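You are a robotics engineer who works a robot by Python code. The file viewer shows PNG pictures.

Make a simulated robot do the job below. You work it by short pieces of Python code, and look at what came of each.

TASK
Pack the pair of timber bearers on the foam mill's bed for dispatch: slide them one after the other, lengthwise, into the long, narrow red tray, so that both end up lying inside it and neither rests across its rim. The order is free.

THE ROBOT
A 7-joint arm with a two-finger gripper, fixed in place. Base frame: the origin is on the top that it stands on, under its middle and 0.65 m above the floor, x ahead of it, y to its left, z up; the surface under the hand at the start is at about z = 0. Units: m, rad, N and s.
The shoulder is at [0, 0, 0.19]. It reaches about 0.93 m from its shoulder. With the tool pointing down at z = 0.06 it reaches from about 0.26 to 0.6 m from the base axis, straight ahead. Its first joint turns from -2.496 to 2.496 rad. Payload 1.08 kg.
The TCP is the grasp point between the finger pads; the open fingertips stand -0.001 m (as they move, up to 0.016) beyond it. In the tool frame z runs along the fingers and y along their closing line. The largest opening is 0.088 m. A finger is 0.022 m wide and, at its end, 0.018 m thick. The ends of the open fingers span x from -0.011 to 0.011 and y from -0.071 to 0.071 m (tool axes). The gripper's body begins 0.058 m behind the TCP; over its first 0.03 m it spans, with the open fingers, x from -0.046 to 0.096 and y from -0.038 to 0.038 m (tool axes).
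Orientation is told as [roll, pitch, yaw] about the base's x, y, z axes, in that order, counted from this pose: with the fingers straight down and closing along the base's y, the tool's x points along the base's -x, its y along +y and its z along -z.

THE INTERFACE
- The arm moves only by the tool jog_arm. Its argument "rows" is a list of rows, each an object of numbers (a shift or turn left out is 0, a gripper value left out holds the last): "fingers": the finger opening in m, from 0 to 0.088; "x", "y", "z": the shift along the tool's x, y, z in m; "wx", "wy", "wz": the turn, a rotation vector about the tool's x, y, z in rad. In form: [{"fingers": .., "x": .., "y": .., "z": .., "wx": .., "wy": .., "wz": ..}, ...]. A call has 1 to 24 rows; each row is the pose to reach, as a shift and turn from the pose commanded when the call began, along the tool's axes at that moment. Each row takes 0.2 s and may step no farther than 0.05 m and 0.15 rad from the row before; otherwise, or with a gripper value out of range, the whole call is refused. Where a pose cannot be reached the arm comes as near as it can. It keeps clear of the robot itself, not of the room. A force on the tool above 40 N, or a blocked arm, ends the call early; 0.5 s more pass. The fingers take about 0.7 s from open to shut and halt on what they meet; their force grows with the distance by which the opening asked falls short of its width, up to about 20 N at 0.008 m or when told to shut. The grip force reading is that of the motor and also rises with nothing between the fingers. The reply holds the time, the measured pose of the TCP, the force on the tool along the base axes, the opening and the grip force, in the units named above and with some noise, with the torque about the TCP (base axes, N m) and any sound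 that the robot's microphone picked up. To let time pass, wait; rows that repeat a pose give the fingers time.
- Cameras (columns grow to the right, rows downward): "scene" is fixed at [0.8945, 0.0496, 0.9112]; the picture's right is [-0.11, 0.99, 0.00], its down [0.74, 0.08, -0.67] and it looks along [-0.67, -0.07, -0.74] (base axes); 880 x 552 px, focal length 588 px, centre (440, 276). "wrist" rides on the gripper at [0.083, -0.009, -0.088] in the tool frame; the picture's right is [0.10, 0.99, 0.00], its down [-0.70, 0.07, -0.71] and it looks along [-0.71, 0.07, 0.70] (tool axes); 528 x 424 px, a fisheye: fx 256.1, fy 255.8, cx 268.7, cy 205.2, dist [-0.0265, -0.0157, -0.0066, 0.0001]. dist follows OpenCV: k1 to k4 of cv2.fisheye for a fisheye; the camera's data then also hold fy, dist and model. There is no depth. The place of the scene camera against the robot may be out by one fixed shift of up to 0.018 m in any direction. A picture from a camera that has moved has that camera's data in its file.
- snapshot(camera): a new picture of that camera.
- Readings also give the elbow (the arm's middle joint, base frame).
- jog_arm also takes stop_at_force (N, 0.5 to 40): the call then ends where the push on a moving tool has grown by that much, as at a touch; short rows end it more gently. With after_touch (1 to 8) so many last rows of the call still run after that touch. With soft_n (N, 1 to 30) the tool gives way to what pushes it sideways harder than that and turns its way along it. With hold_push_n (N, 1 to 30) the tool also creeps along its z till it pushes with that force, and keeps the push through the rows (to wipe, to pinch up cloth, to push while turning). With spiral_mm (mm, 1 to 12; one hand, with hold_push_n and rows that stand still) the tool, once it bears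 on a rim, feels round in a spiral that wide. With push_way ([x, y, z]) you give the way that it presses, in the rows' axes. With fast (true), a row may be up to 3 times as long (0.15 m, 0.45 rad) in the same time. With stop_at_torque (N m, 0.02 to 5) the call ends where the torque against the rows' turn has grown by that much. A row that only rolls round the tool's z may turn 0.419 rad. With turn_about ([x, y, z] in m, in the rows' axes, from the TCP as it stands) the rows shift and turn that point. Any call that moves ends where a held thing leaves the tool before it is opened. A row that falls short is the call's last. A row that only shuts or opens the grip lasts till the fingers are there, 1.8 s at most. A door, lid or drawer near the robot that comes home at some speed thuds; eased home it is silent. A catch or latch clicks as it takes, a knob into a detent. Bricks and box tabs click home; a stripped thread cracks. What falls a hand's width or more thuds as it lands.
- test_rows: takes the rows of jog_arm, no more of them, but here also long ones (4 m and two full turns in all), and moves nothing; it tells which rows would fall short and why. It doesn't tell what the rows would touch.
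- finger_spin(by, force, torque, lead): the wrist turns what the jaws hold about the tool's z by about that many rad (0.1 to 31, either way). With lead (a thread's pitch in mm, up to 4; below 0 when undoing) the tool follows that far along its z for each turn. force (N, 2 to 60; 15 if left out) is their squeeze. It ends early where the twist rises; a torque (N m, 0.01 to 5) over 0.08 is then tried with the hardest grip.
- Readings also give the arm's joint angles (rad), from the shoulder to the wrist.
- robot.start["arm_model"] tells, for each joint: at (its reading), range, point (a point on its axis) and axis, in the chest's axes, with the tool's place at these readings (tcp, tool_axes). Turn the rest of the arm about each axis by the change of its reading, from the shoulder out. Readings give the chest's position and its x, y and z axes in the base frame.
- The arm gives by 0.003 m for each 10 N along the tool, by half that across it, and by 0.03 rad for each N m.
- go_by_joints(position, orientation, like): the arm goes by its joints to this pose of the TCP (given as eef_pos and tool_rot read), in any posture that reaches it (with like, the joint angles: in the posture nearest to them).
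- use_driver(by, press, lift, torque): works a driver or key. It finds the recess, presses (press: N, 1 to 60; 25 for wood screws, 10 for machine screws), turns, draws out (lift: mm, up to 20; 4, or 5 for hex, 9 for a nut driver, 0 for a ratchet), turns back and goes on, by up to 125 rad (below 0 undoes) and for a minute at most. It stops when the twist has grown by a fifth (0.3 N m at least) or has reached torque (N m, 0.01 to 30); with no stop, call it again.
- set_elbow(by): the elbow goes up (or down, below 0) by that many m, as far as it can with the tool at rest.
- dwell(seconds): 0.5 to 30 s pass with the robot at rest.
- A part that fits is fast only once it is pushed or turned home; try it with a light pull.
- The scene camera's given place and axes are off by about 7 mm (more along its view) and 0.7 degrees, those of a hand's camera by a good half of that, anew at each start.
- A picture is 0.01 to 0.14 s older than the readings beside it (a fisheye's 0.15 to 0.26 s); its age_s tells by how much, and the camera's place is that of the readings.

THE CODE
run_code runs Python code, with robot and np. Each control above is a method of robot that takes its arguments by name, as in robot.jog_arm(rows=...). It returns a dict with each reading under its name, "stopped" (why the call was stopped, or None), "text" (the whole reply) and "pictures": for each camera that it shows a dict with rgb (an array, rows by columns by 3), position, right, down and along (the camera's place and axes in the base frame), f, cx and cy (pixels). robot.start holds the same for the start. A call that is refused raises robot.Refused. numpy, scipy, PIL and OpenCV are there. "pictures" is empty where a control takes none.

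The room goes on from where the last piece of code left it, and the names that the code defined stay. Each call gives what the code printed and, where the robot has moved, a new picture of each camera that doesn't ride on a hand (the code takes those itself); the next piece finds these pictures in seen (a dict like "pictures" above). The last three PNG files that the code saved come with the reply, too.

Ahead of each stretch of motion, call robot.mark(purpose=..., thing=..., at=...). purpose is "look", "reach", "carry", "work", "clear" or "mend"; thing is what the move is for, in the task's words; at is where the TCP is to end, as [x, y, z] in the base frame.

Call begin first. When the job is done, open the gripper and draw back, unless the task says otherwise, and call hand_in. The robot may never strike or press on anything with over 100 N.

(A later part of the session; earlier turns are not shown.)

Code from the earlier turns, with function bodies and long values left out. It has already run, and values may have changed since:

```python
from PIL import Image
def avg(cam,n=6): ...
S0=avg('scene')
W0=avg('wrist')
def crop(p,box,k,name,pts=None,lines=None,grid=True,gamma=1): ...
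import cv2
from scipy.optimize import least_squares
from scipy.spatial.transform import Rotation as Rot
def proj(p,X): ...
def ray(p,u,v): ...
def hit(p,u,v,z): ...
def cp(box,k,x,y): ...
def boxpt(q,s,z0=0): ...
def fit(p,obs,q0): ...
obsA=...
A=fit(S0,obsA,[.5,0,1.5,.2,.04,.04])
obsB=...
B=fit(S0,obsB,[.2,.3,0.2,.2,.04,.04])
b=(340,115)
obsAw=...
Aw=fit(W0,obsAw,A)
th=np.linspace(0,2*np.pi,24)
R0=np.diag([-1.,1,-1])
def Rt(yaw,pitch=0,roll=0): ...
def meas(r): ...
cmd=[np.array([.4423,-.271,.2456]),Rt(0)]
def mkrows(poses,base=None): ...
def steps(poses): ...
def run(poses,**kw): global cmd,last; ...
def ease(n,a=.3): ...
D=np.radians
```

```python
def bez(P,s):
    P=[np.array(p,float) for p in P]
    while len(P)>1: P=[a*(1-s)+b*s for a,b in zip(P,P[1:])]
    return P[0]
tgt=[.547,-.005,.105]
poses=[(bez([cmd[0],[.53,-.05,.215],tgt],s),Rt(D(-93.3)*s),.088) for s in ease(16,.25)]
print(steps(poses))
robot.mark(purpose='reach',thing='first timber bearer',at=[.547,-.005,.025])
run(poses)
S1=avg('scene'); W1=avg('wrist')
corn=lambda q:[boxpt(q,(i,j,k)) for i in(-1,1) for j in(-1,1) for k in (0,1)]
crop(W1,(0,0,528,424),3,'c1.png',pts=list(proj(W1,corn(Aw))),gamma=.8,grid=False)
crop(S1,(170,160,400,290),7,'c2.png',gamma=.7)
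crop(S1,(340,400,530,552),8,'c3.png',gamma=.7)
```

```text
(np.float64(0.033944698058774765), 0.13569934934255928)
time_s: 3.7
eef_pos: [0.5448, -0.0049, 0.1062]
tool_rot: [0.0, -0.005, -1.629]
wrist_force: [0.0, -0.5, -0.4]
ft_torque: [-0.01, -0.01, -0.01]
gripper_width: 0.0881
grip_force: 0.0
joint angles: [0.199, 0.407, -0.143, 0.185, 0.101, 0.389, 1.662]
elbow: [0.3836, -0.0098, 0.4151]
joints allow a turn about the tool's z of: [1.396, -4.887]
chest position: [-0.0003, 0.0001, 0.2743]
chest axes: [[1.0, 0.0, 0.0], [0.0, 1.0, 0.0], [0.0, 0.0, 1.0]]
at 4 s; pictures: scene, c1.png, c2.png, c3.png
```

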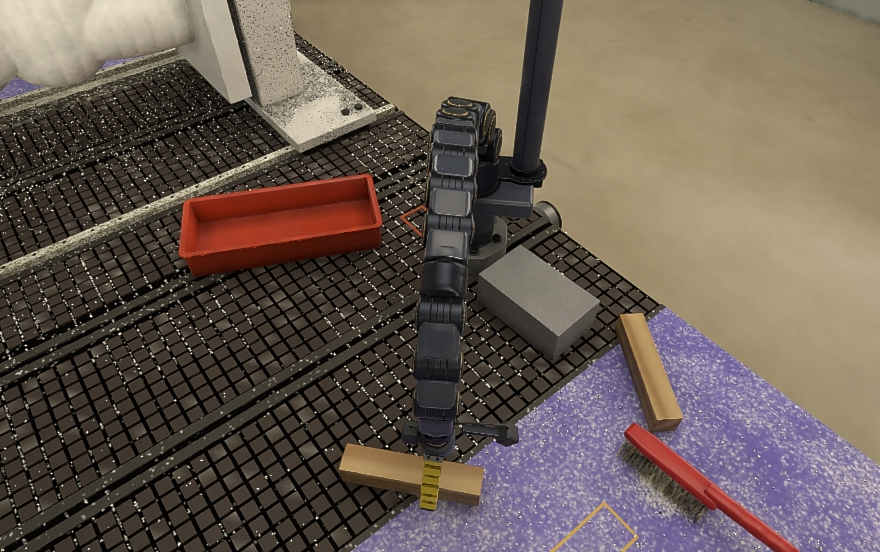

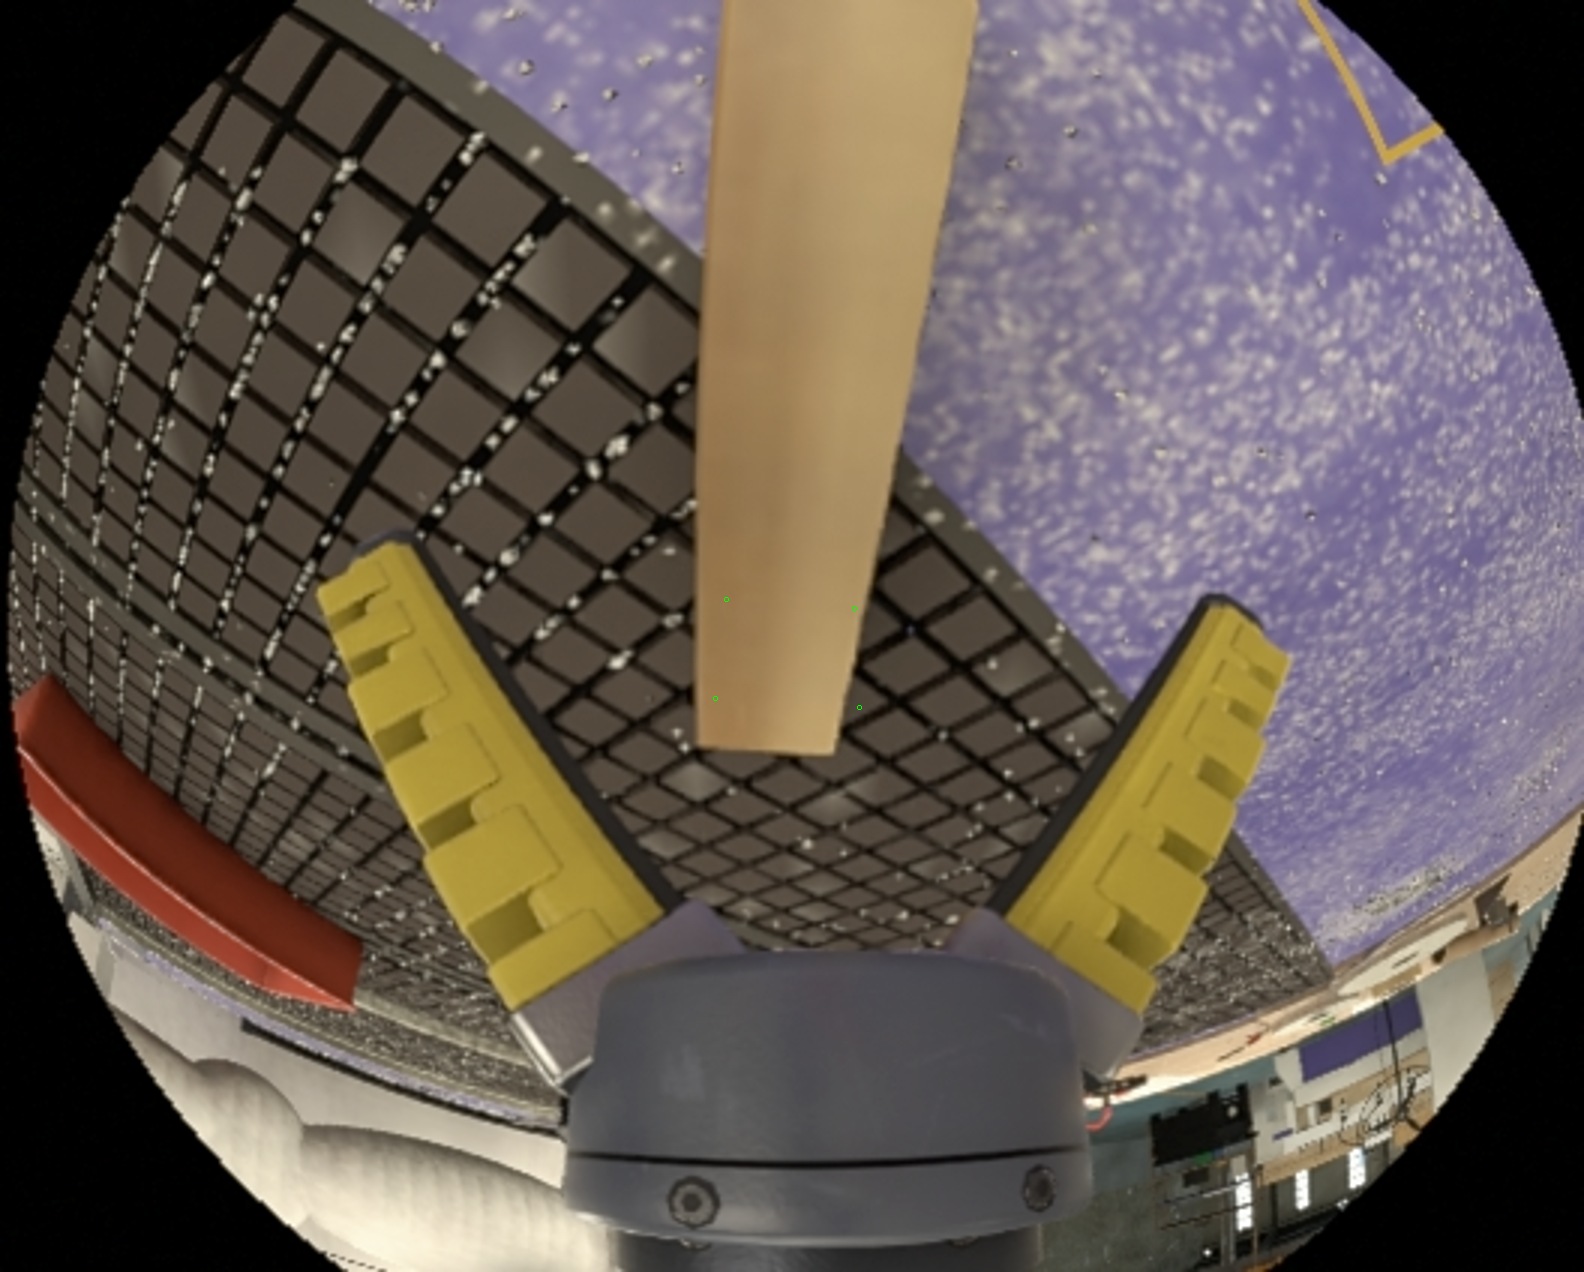

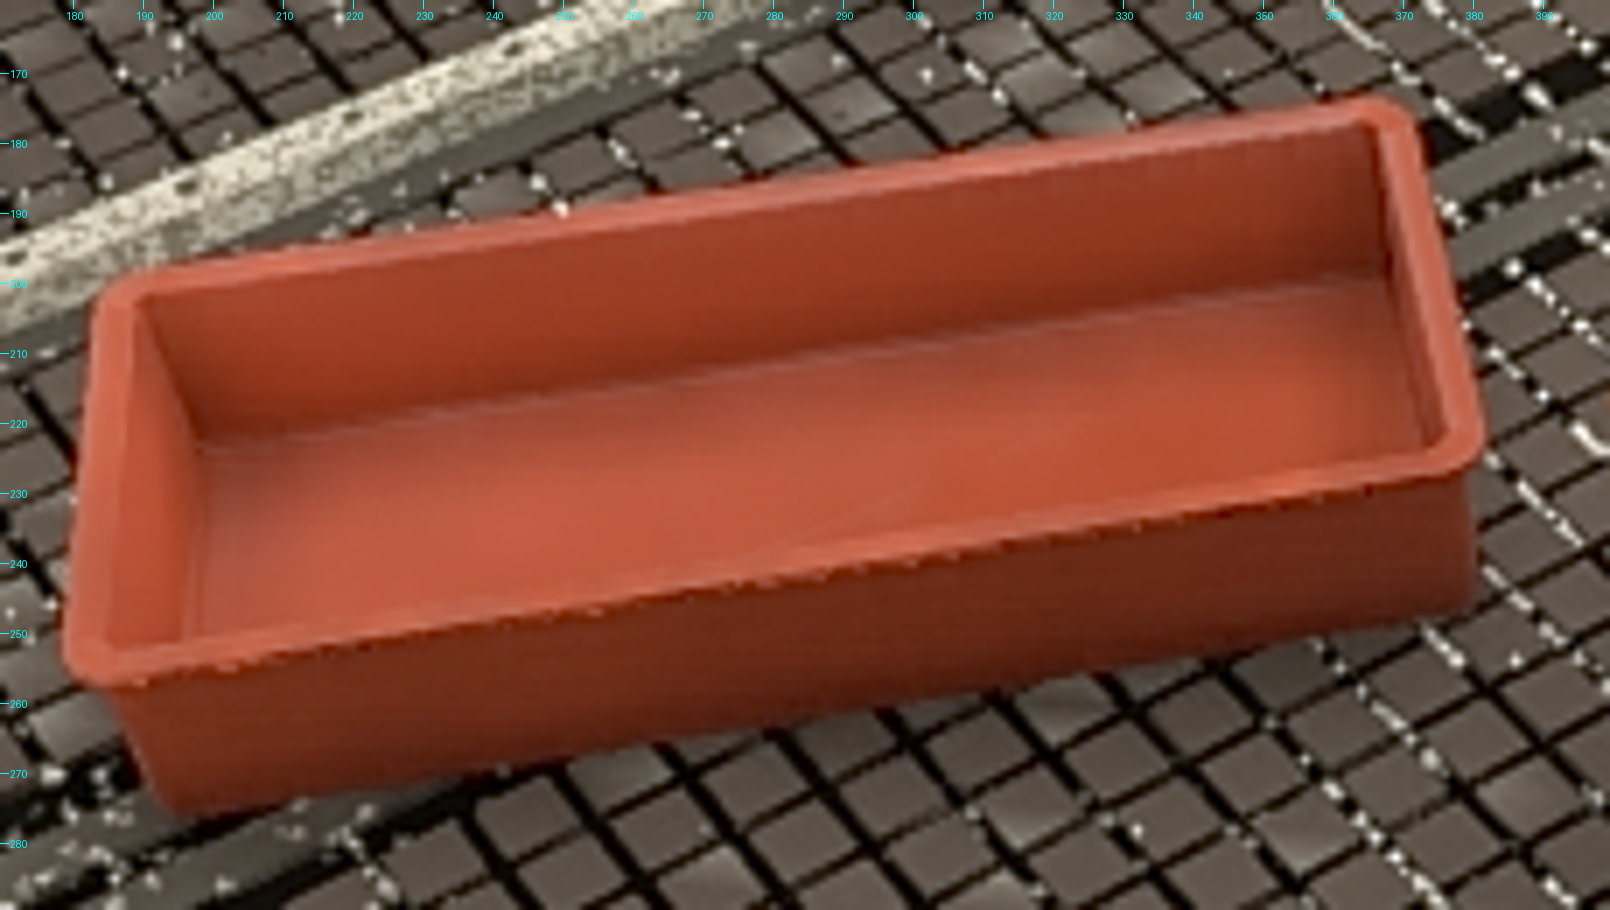

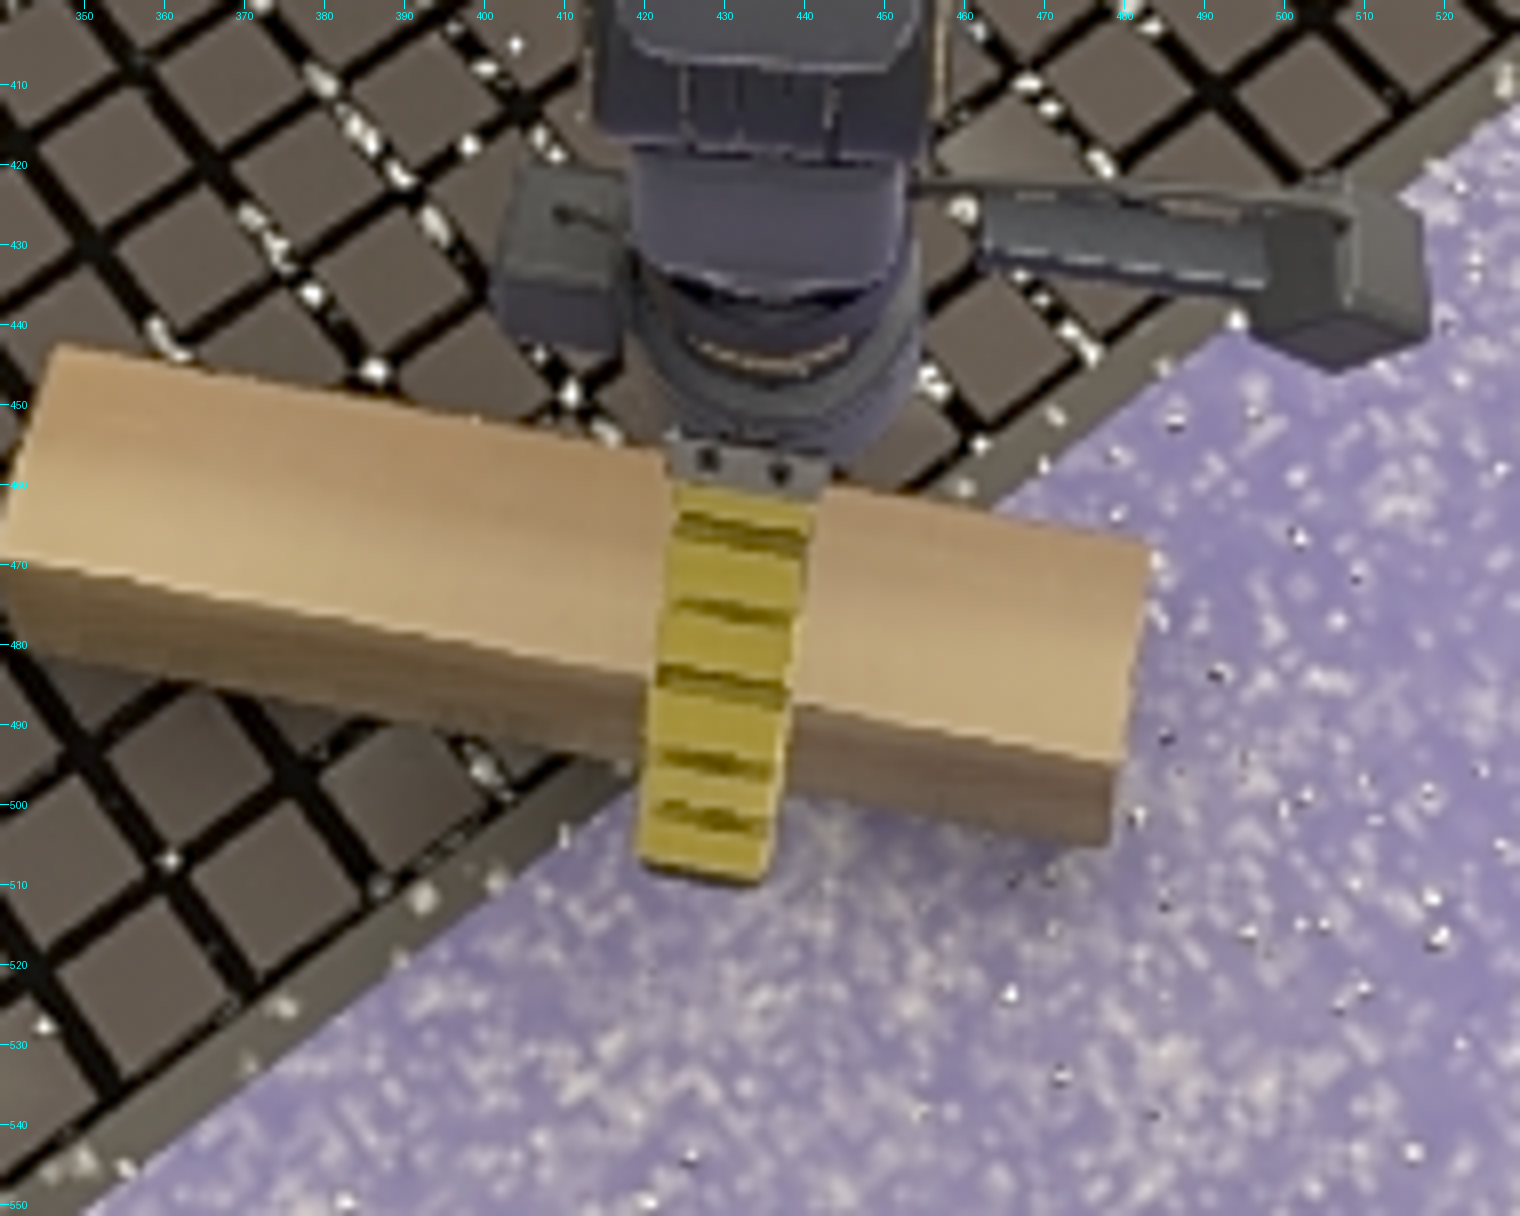

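```python
S1b=avg('scene',3)
print('change',np.abs(S1b['rgb'].astype(int)-S1['rgb']).max(2)[430:520,330:510].max())
def adj(p,e,wrist=False):
    q=dict(p); M=np.stack([p['right'],p['down'],p['along']],1)
    M2=M@Rot.from_rotvec(e[3:6]).as_matrix()
    q['position']=p['position']+M@e[:3]; q['right'],q['down'],q['along']=M2.T; return q
def ortho(p,x0,x1,y0,y1,res=.001,z=0):
    X,Y=np.meshgrid(np.arange(x0,x1,res),np.arange(y0,y1,res),indexing='ij')
    uv=proj(p,np.stack([X.ravel(),Y.ravel(),np.full(X.size,z)],1)).reshape(*X.shape,2).astype(np.float32)
    return cv2.remap(p['rgb'],uv[...,0],uv[...,1],cv2.INTER_CUBIC)
bx=(.25,.75,-.5,.25)
O=[ortho(p,*bx) for p in (S0,S1,W0,W1)]
Image.fromarray((255*(np.vstack([np.hstack(O[:2]),np.hstack(O[2:])])/255.)**.7).astype(np.uint8)).save('c1.png')
```

```text
change 3
at 4 s; pictures: c1.png
```

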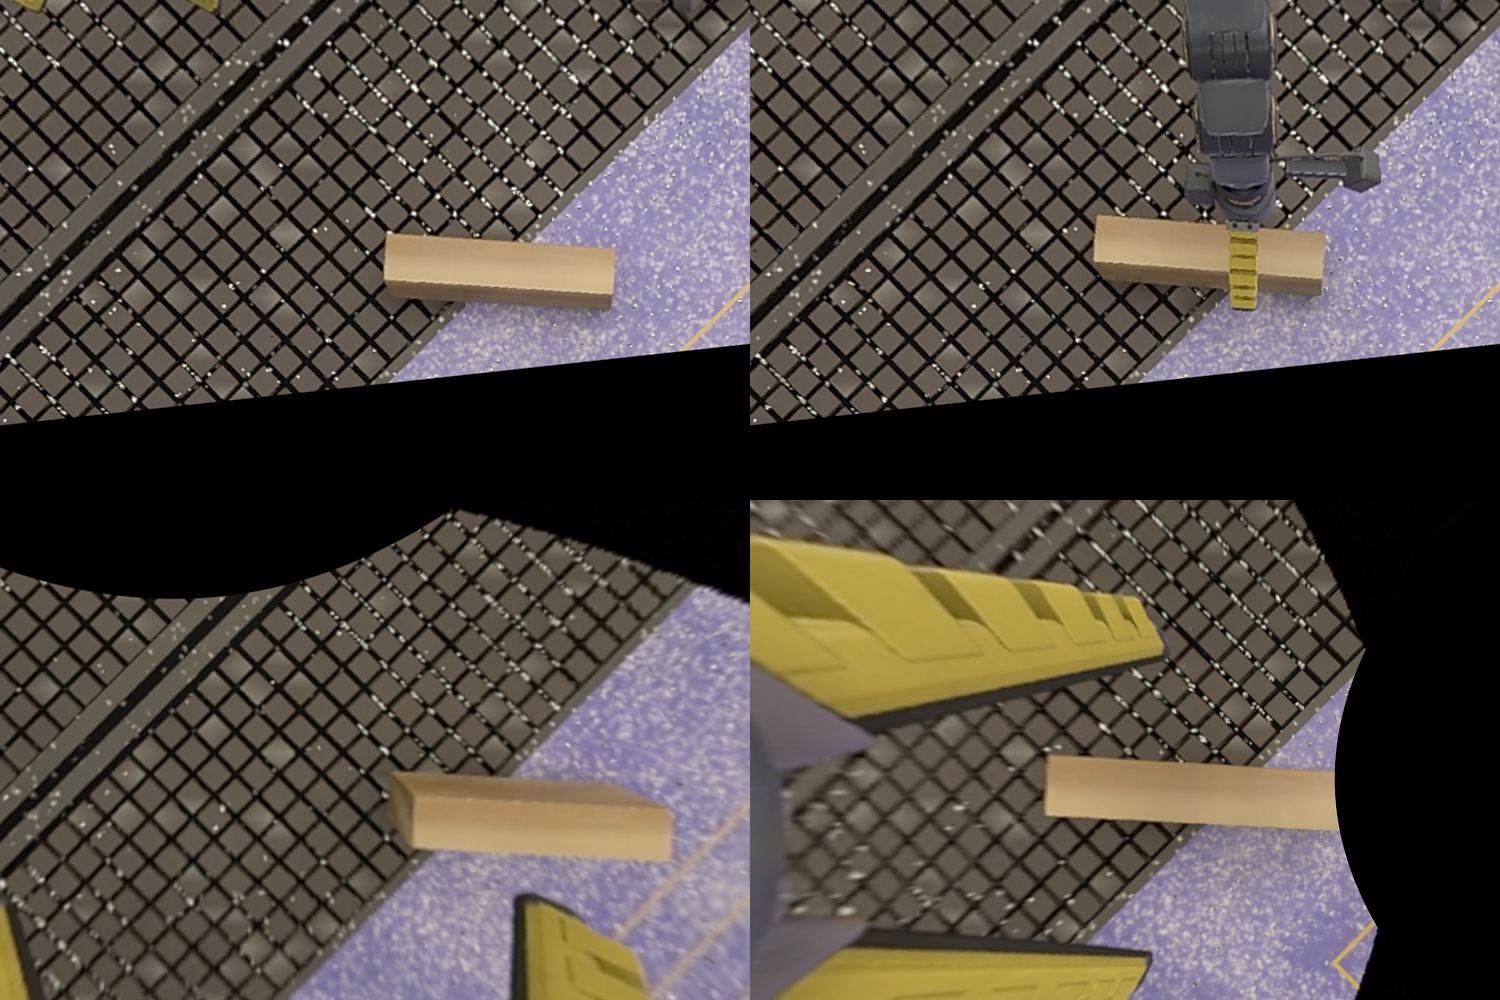

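```python
def match(pa,pb,bx,off=(0,0),rad=11,h=22,thr=.8,step=25):
    a=cv2.cvtColor(ortho(pa,*bx),cv2.COLOR_RGB2GRAY).astype(np.float32); b=cv2.cvtColor(ortho(pb,*bx),cv2.COLOR_RGB2GRAY).astype(np.float32)
    f=lambda a:cv2.GaussianBlur(a,(0,0),1.2)-cv2.GaussianBlur(a,(0,0),6)
    a,b=f(a),f(b); out=[]
    for i in range(60,a.shape[0]-60,step):
        for j in range(60,a.shape[1]-60,step):
            t=a[i-h:i+h+1,j-h:j+h+1]
            if t.std()<3: continue
            I,J=i+off[0],j+off[1]
            s=b[I-h-rad:I+h+rad+1,J-h-rad:J+h+rad+1]
            if s.std()<3: continue
            c=cv2.matchTemplate(s,t,cv2.TM_CCOEFF_NORMED); m,n=np.unravel_index(c.argmax(),c.shape)
            if c.max()<thr or m in(0,2*rad) or n in(0,2*rad): continue
            dm=.5*(c[m-1,n]-c[m+1,n])/(c[m-1,n]-2*c[m,n]+c[m+1,n]); dn=.5*(c[m,n-1]-c[m,n+1])/(c[m,n-1]-2*c[m,n]+c[m,n+1])
            Pa=[bx[0]+i*.001,bx[2]+j*.001,0]; Pb=[bx[0]+(I+m-rad+dm)*.001,bx[2]+(J+n-rad+dn)*.001,0]
            out.append((proj(pa,Pa)[0],proj(pb,Pb)[0]))
    return out
MS=[(W0,match(S0,W0,bx,(19,-7))),(W1,match(S0,W1,bx,(19,-7)))]
print([len(m) for _,m in MS])
def calib(x0=np.zeros(13)):
    def res(x):
        s=adj(S0,x[:6]); r=[]
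        for w,m in MS:
            w=adj(w,x[6:12])
            P=np.array([hit(s,*a,x[12]) for a,_ in m]); r.append(((proj(w,P)-np.array([b for _,b in m]))/1.0).ravel()*np.sqrt(30/len(m)))
        r.append(x[:3]/.012); r.append(x[3:6]/.01); r.append(x[6:9]/.003); r.append(x[9:12]/.006); r.append([x[12]/.002])
        r.append((proj(s,[0,0,0])[0]-[468.7,247])/[1,2])
        return np.concatenate(r)
    o=least_squares(res,x0,loss='soft_l1',x_scale=.01); print(o.x.round(4),np.median(np.abs(o.fun)),o.fun[-2:]); return o.x
E=calib()
SC=lambda p:adj(p,E[:6]); WC=lambda p:adj(p,E[6:12])
A0=fit(SC(S0),obsA,A); fit(WC(W0),obsAw,A); B=fit(SC(S0),obsB,B)
b=(340,400)
obsA1=[((-1,1,1),cp(b,8,55,343)),((1,1,1),cp(b,8,1150,539)),((1,-1,1),cp(b,8,1117,765)),((1,-1,0),cp(b,8,1109,848))]
A1=least_squares(lambda q:np.concatenate([proj(SC(S1),boxpt(np.r_[q,A0[3:]],s))[0]-o for s,o in obsA1]),A0[:3]).x; A1=np.r_[A1,A0[3:]]; print(A1,np.degrees(A1[2]))
print([hit(WC(W1),*cp((0,0),3,*q),A1[5]).round(4) for q in [(698,747),(834,755),(722,10),(976,10)]])
crop(W1,(0,0,528,424),3,'c1.png',pts=list(proj(WC(W1),[boxpt(A1,(s,j,1)) for s in np.linspace(-1,1,11) for j in(-1,1)])),gamma=.8,grid=False)
b=(170,160)
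obsT=[((1,-1,1),cp(b,7,135,296)),((-1,-1,1),cp(b,7,1374,118)),((-1,1,1),cp(b,7,1445,440)),((1,1,1),cp(b,7,104,648)),((1,-1,.05),cp(b,7,203,445)),((-1,-1,.05),cp(b,7,1385,272))]
T=fit(SC(S1),obsT,[0,-.4,-1.23,.38,.15,.07])
```

```text
[211, 60]
[-0.0076  0.0059 -0.0123 -0.0034 -0.0057 -0.0056 -0.0012 -0.0005  0.0041
  0.0053 -0.0023  0.0011  0.0009] 0.04526154803473531 [-0.07330862 -0.03556357]
[ 0.547  -0.0075  1.5155  0.2193  0.0437  0.0439] 86.8 0.21
[ 0.5485 -0.0066  1.5146  0.2196  0.0447  0.044 ] 86.8 0.5
[0.2906 0.3416 0.1874 0.22   0.0444 0.0435] 10.7 0.15
[ 0.53086309 -0.04637435  1.50047123  0.21927155  0.04374346  0.04392059] 85.97066902437511
[array([ 0.5121, -0.1347,  0.0439]), array([ 0.5576, -0.1367,  0.0439]), array([0.5244, 0.0787, 0.0439]), array([0.5693, 0.0823, 0.0439])]
[ 0.0088 -0.4065 -1.2296  0.3881  0.1577  0.0683] -70.4 0.59
at 4 s; pictures: c1.png
```

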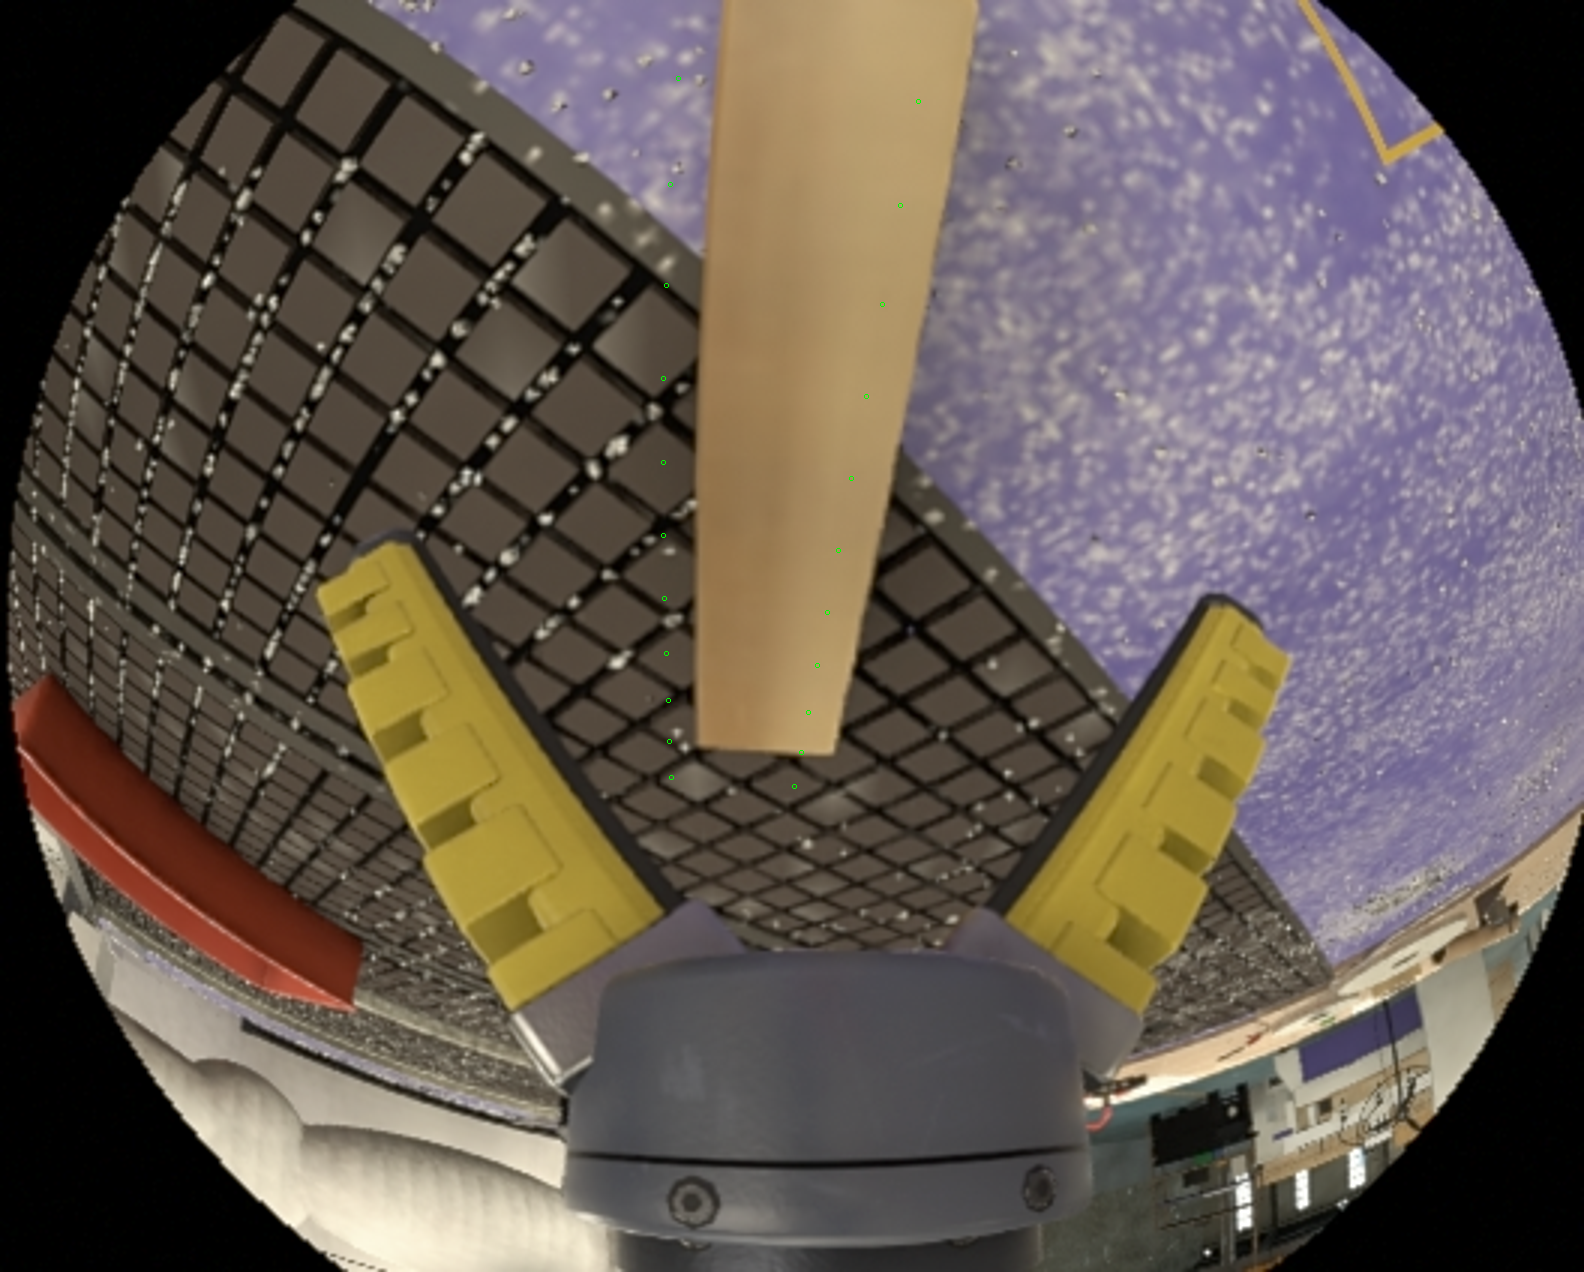

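```python
print(S1['age_s'],W1['age_s'])
S2=avg('scene',3); W2=avg('wrist',3)
print(S2['age_s'],W2['age_s'],W2['position'],W1['position'])
crop(W2,(0,0,528,424),2,'c1.png',pts=list(proj(WC(W2),[boxpt(A1,(s,j,1)) for s in np.linspace(-1,1,11) for j in(-1,1)])),gamma=.8,grid=False)
crop(S2,(300,400,530,552),6,'c3.png',pts=list(proj(SC(S2),corn(A1))),gamma=.7)
```

```text
0.08 0.191
0.08 0.191 [0.5413 0.0774 0.194 ] [0.5413 0.0774 0.194 ]
at 4 s; pictures: c1.png, c3.png
```

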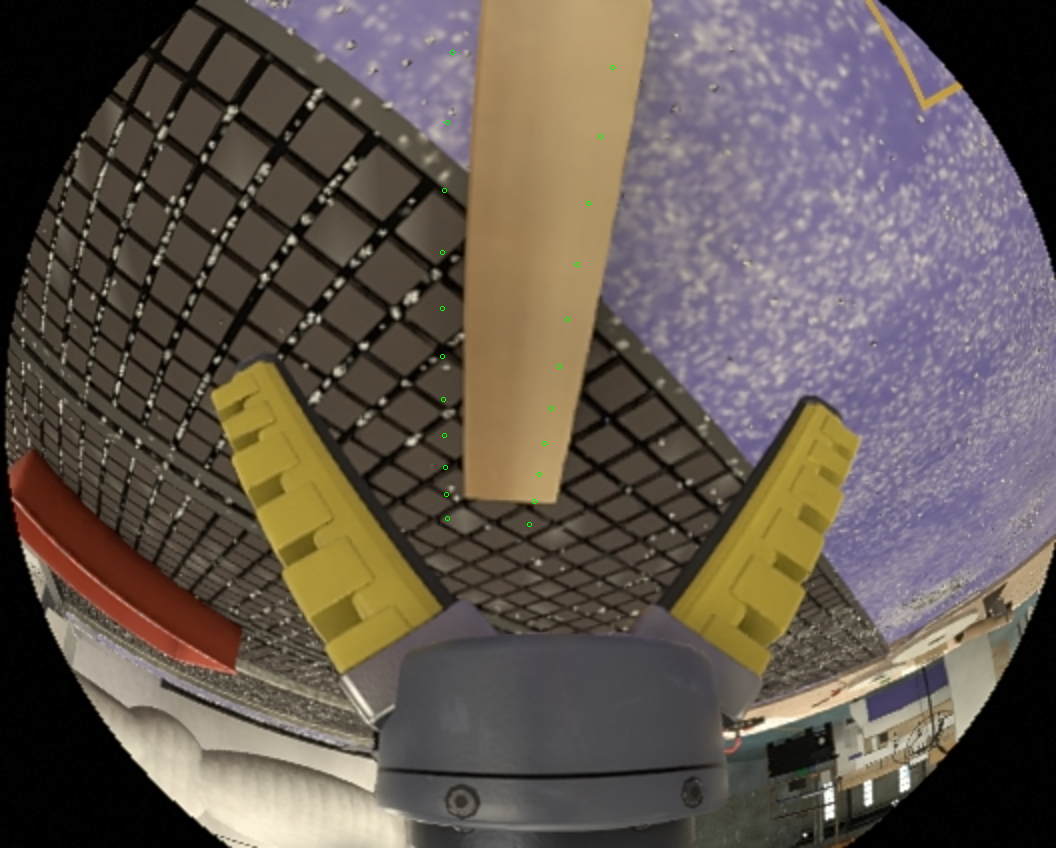

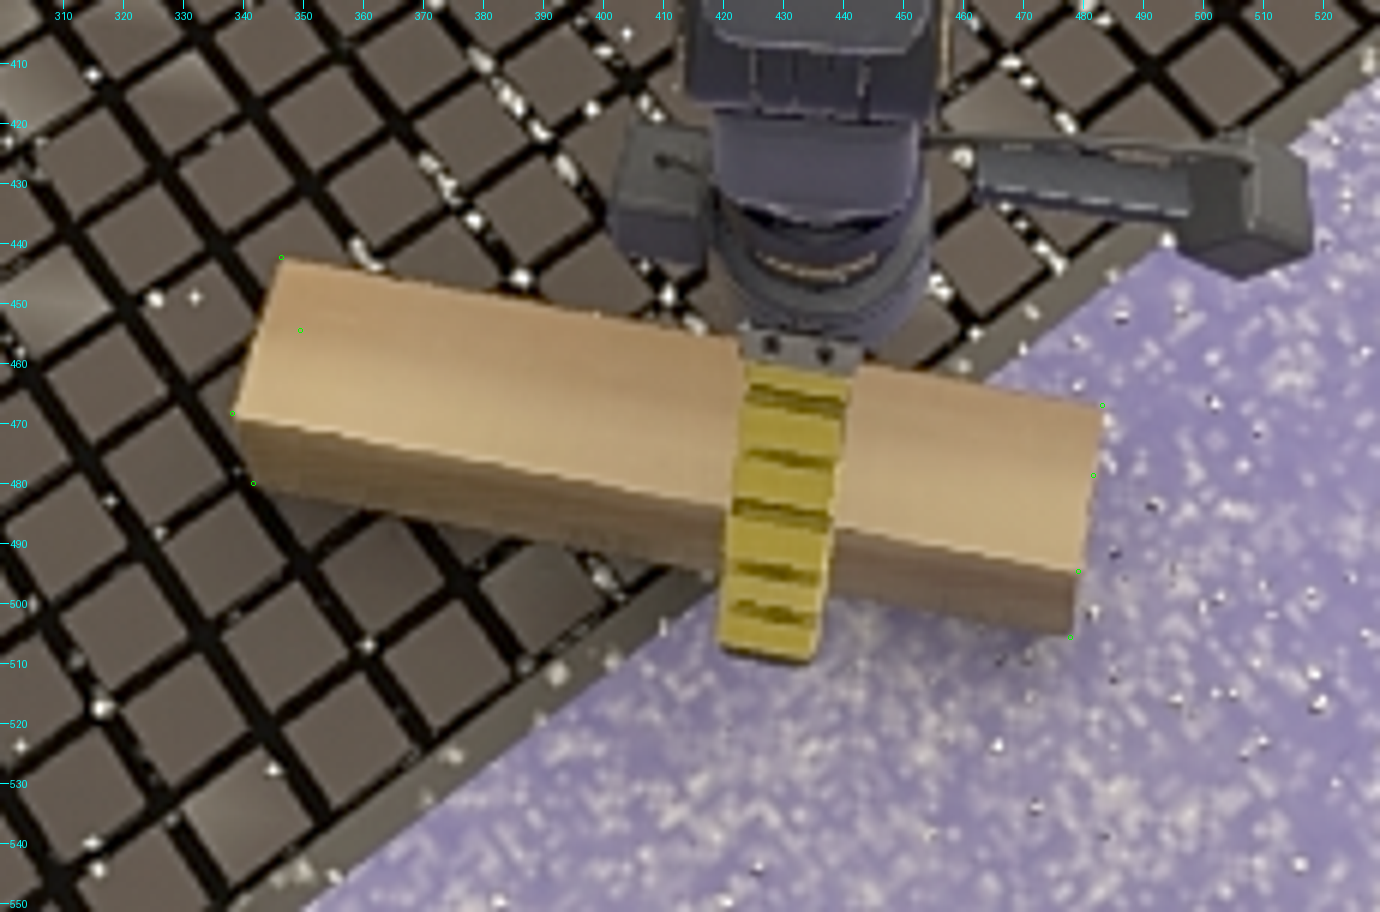

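```python
r=robot.dwell(seconds=.5); print(r['text'])
S2=avg('scene',3); W2=avg('wrist',3)
print(S2['age_s'],W2['age_s'],W2['position'],W1['position'])
crop(W2,(0,0,528,424),2,'c1.png',pts=list(proj(WC(W2),[boxpt(A1,(s,j,1)) for s in np.linspace(-1,1,11) for j in(-1,1)])),gamma=.8,grid=False)
crop(S2,(280,390,530,542),6,'c3.png',pts=list(proj(SC(S2),corn(A1))),gamma=.7)
```

```text
time_s: 4.2
eef_pos: [0.5447, -0.005, 0.1064]
tool_rot: [-0.003, -0.004, -1.63]
wrist_force: [0.3, 0.5, 0.1]
mean force: [-0.04, 0.04, 0.02]
ft_torque: [-0.03, 0.02, 0.0]
gripper_width: 0.0881
grip_force: 0.1
joint angles: [0.199, 0.407, -0.143, 0.187, 0.101, 0.389, 1.66]
elbow: [0.3868, -0.0099, 0.4124]
chest position: [-0.0003, 0.0001, 0.2743]
chest axes: [[1.0, 0.0, 0.0], [0.0, 1.0, 0.0], [0.0, 0.0, 1.0]]
0.092 0.204 [0.5411 0.0772 0.1942] [0.5413 0.0774 0.194 ]
at 4 s; pictures: scene, c1.png, c3.png
```

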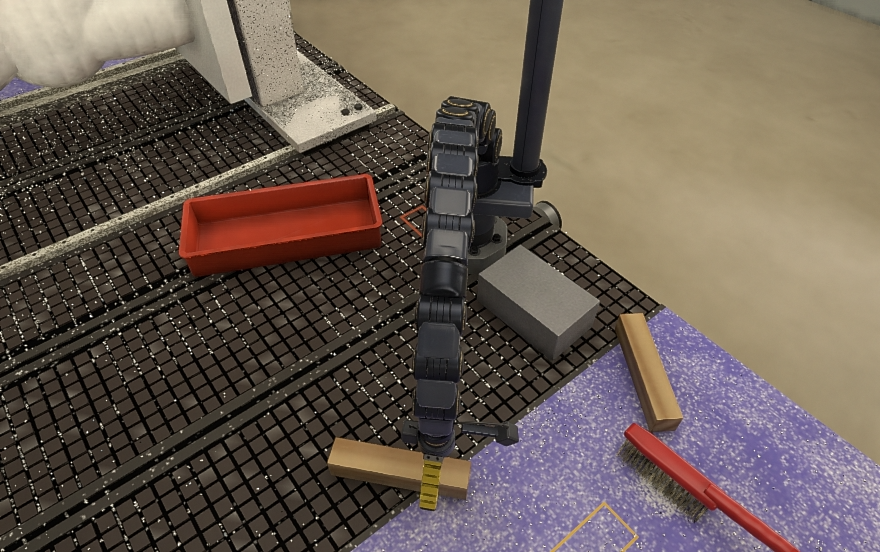

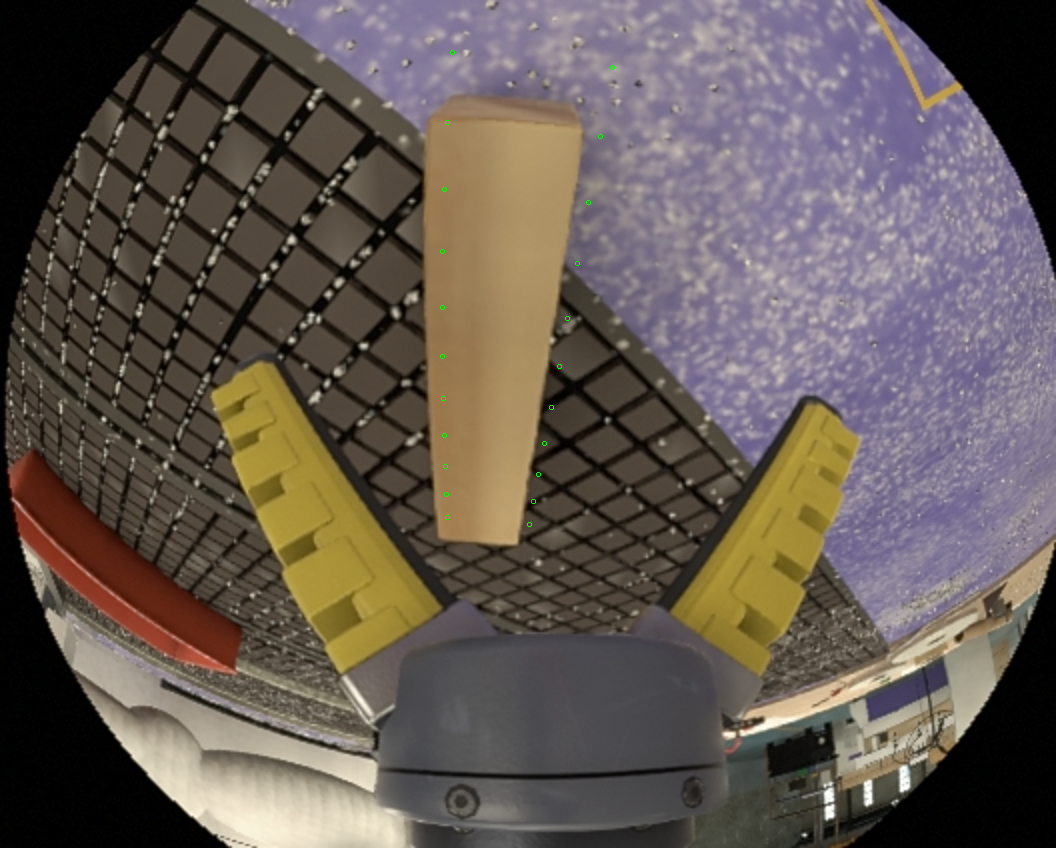

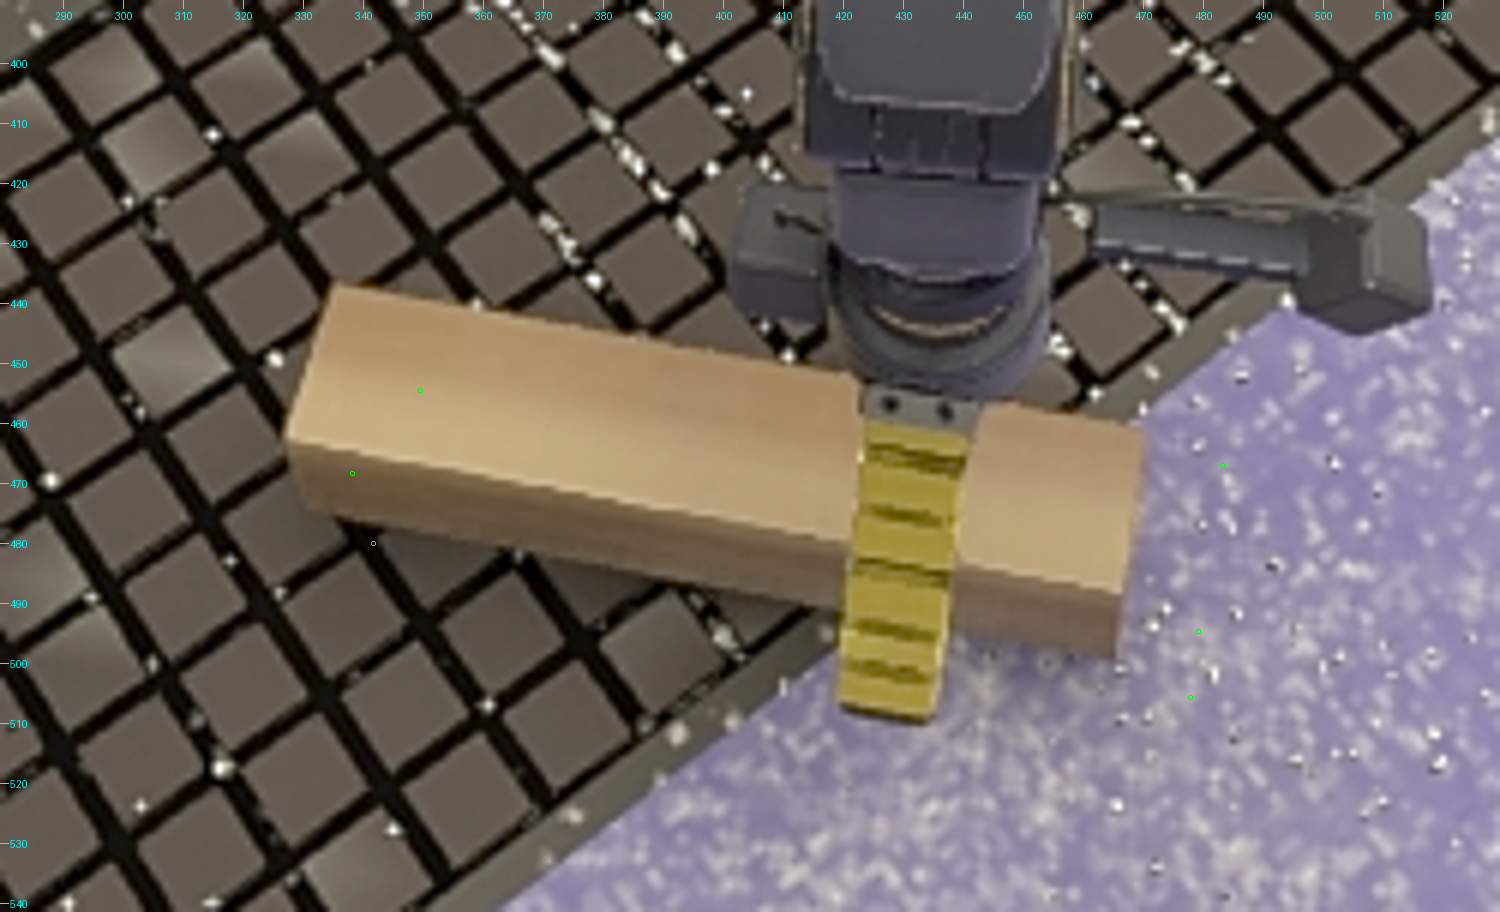

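```python
dims=np.array([.22,.044,.044])
def fit3(p,obs,q0,z0=0):
    o=least_squares(lambda q:np.concatenate([proj(p,boxpt(np.r_[q,dims],s,z0))[0]-o for s,o in obs]),q0[:3]); print(o.x.round(4),np.degrees(o.x[2]).round(1),np.abs(o.fun).max().round(2)); return np.r_[o.x,dims]
MS[1]=(W2,match(S0,W2,bx,(19,-7))); E=calib(E)
b=(280,390)
A2s=fit3(SC(S2),[((-1,1,1),cp(b,6,335,283)),((1,1,1),cp(b,6,1146,428)),((1,-1,1),cp(b,6,1121,594)),((1,-1,0),cp(b,6,1115,659)),((-1,-1,1),cp(b,6,283,437))],A1)
A2w=fit3(WC(W2),[((-1,1,1),cp((0,0),2,439,539)),((-1,-1,1),cp((0,0),2,518,545)),((1,1,1),cp((0,0),2,429,118)),((1,-1,1),cp((0,0),2,582,128))],A1)
```

```text
[-0.0085  0.0061 -0.0116 -0.0037 -0.0052 -0.0056 -0.0011 -0.0007  0.0044
  0.0046 -0.0028  0.0015  0.0011] 0.0448115235295987 [ 0.01412585 -0.13339072]
[ 0.5234 -0.0669  1.4994] 85.9 0.43
[ 0.5242 -0.067   1.5032] 86.1 0.76
at 4 s; pictures: none, as the robot has not moved
```

```python
cmd[0]=np.array([.5450,-.005,.106])
tgt=np.array([.524,-.067,.027])
poses=[(bez([cmd[0],[.524,-.067,.095],tgt],s),Rt(D(-93.3-.7*s)),.088-.013*s) for s in ease(7,.35)]
print(steps(poses))
robot.mark(purpose='reach',thing='first timber bearer',at=tgt.tolist())
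run(poses)
S3=avg('scene',2); W3=avg('wrist',2)
crop(W3,(0,0,528,424),2,'c1.png',pts=list(proj(WC(W3),[boxpt(A2w,(s,j,1)) for s in np.linspace(-1,1,11) for j in(-1,1)])),gamma=.8,grid=False)
```

```text
(np.float64(0.023179790531808526), 0.0026851219261451284)
time_s: 6.0
eef_pos: [0.5254, -0.0671, 0.027]
tool_rot: [-0.002, -0.003, -1.637]
wrist_force: [-0.4, 0.5, -0.6]
ft_torque: [0.01, 0.03, 0.01]
gripper_width: 0.0755
grip_force: 1.7
joint angles: [0.26, 0.445, -0.103, 0.216, 0.056, 0.311, 1.546]
elbow: [0.3885, -0.0556, 0.3648]
joints allow a turn about the tool's z of: [1.745, -4.712]
chest position: [-0.0003, 0.0001, 0.2743]
chest axes: [[1.0, 0.0, 0.0], [0.0, 1.0, 0.0], [0.0, 0.0, 1.0]]
at 6 s; pictures: scene, c1.png
```

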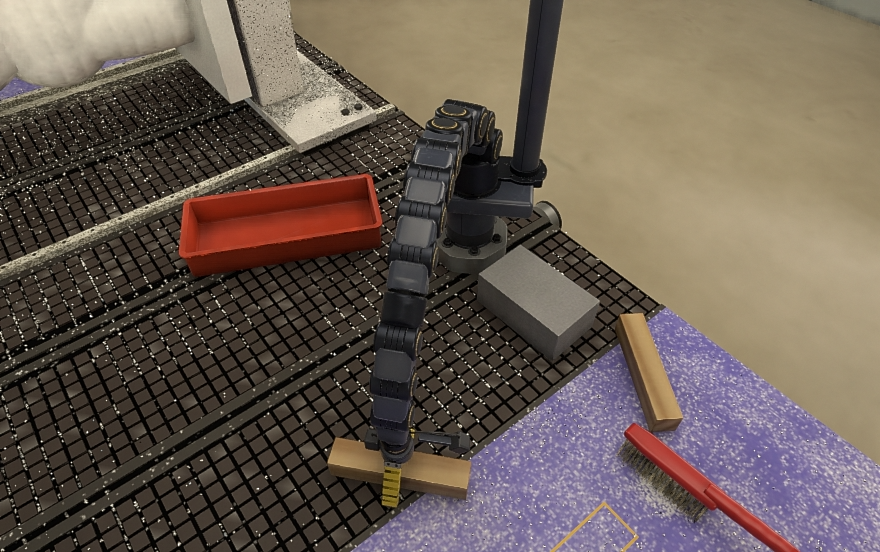

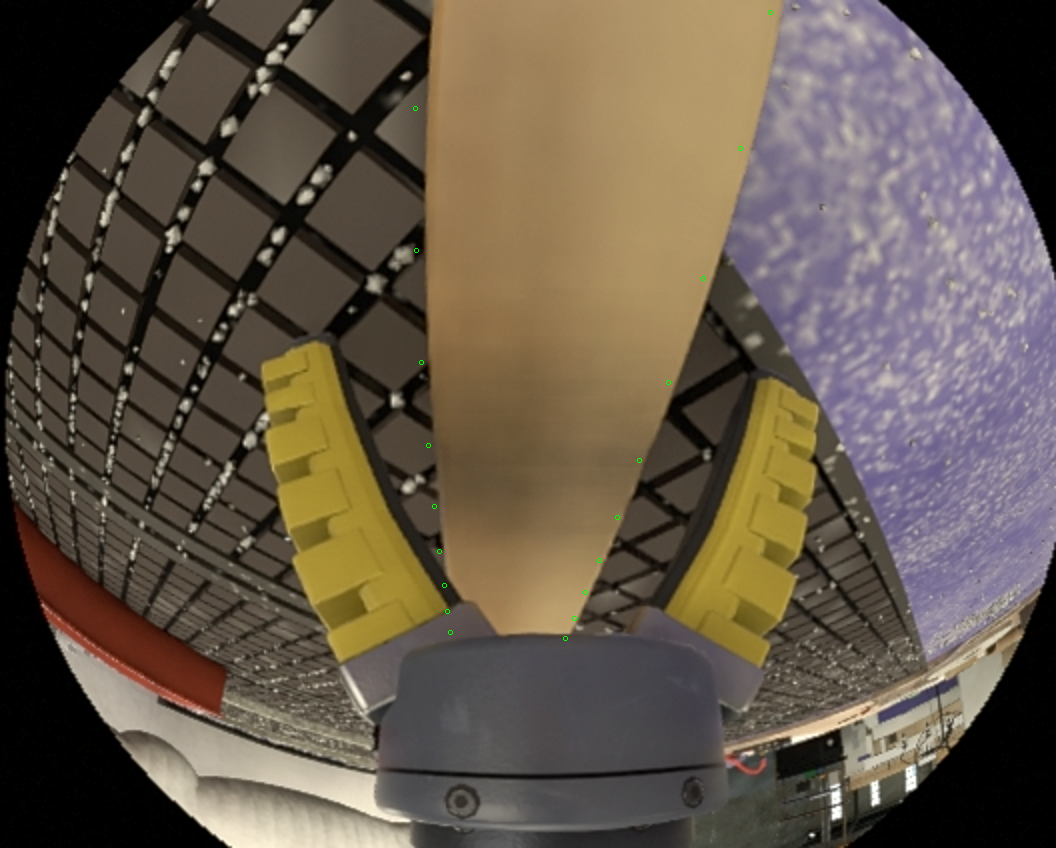

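```python
last=robot.jog_arm(rows=[{'fingers':0.0}]); print(last['text'])
W4=avg('wrist',3); S4=avg('scene',3); P4=meas(last)
def tpts(P,L): return [P[0]+P[1]@np.array(q) for q in L]
crop(W4,(100,120,440,380),4,'c1.png',pts=list(proj(WC(W4),tpts(P4,[(.011,y,z) for y in(-.06,-.05,-.04,-.022,0,.022,.04,.05,.06) for z in (.01,0,-.02,-.04,-.06)]))),gamma=.8,grid=False)
```

```text
time_s: 7.1
eef_pos: [0.5263, -0.066, 0.0274]
tool_rot: [-0.002, -0.003, -1.639]
wrist_force: [0.3, 0.3, 0.3]
mean force: [-0.05, 0.24, -0.14]
ft_torque: [-0.11, -0.02, -0.08]
gripper_width: 0.0447
grip_force: 19.0
joint angles: [0.258, 0.445, -0.103, 0.216, 0.056, 0.311, 1.548]
elbow: [0.388, -0.0536, 0.3691]
joints allow a turn about the tool's z of: [1.745, -4.712]
chest position: [-0.0003, 0.0001, 0.2743]
chest axes: [[1.0, 0.0, 0.0], [0.0, 1.0, 0.0], [0.0, 0.0, 1.0]]
at 7 s; pictures: scene, c1.png
```

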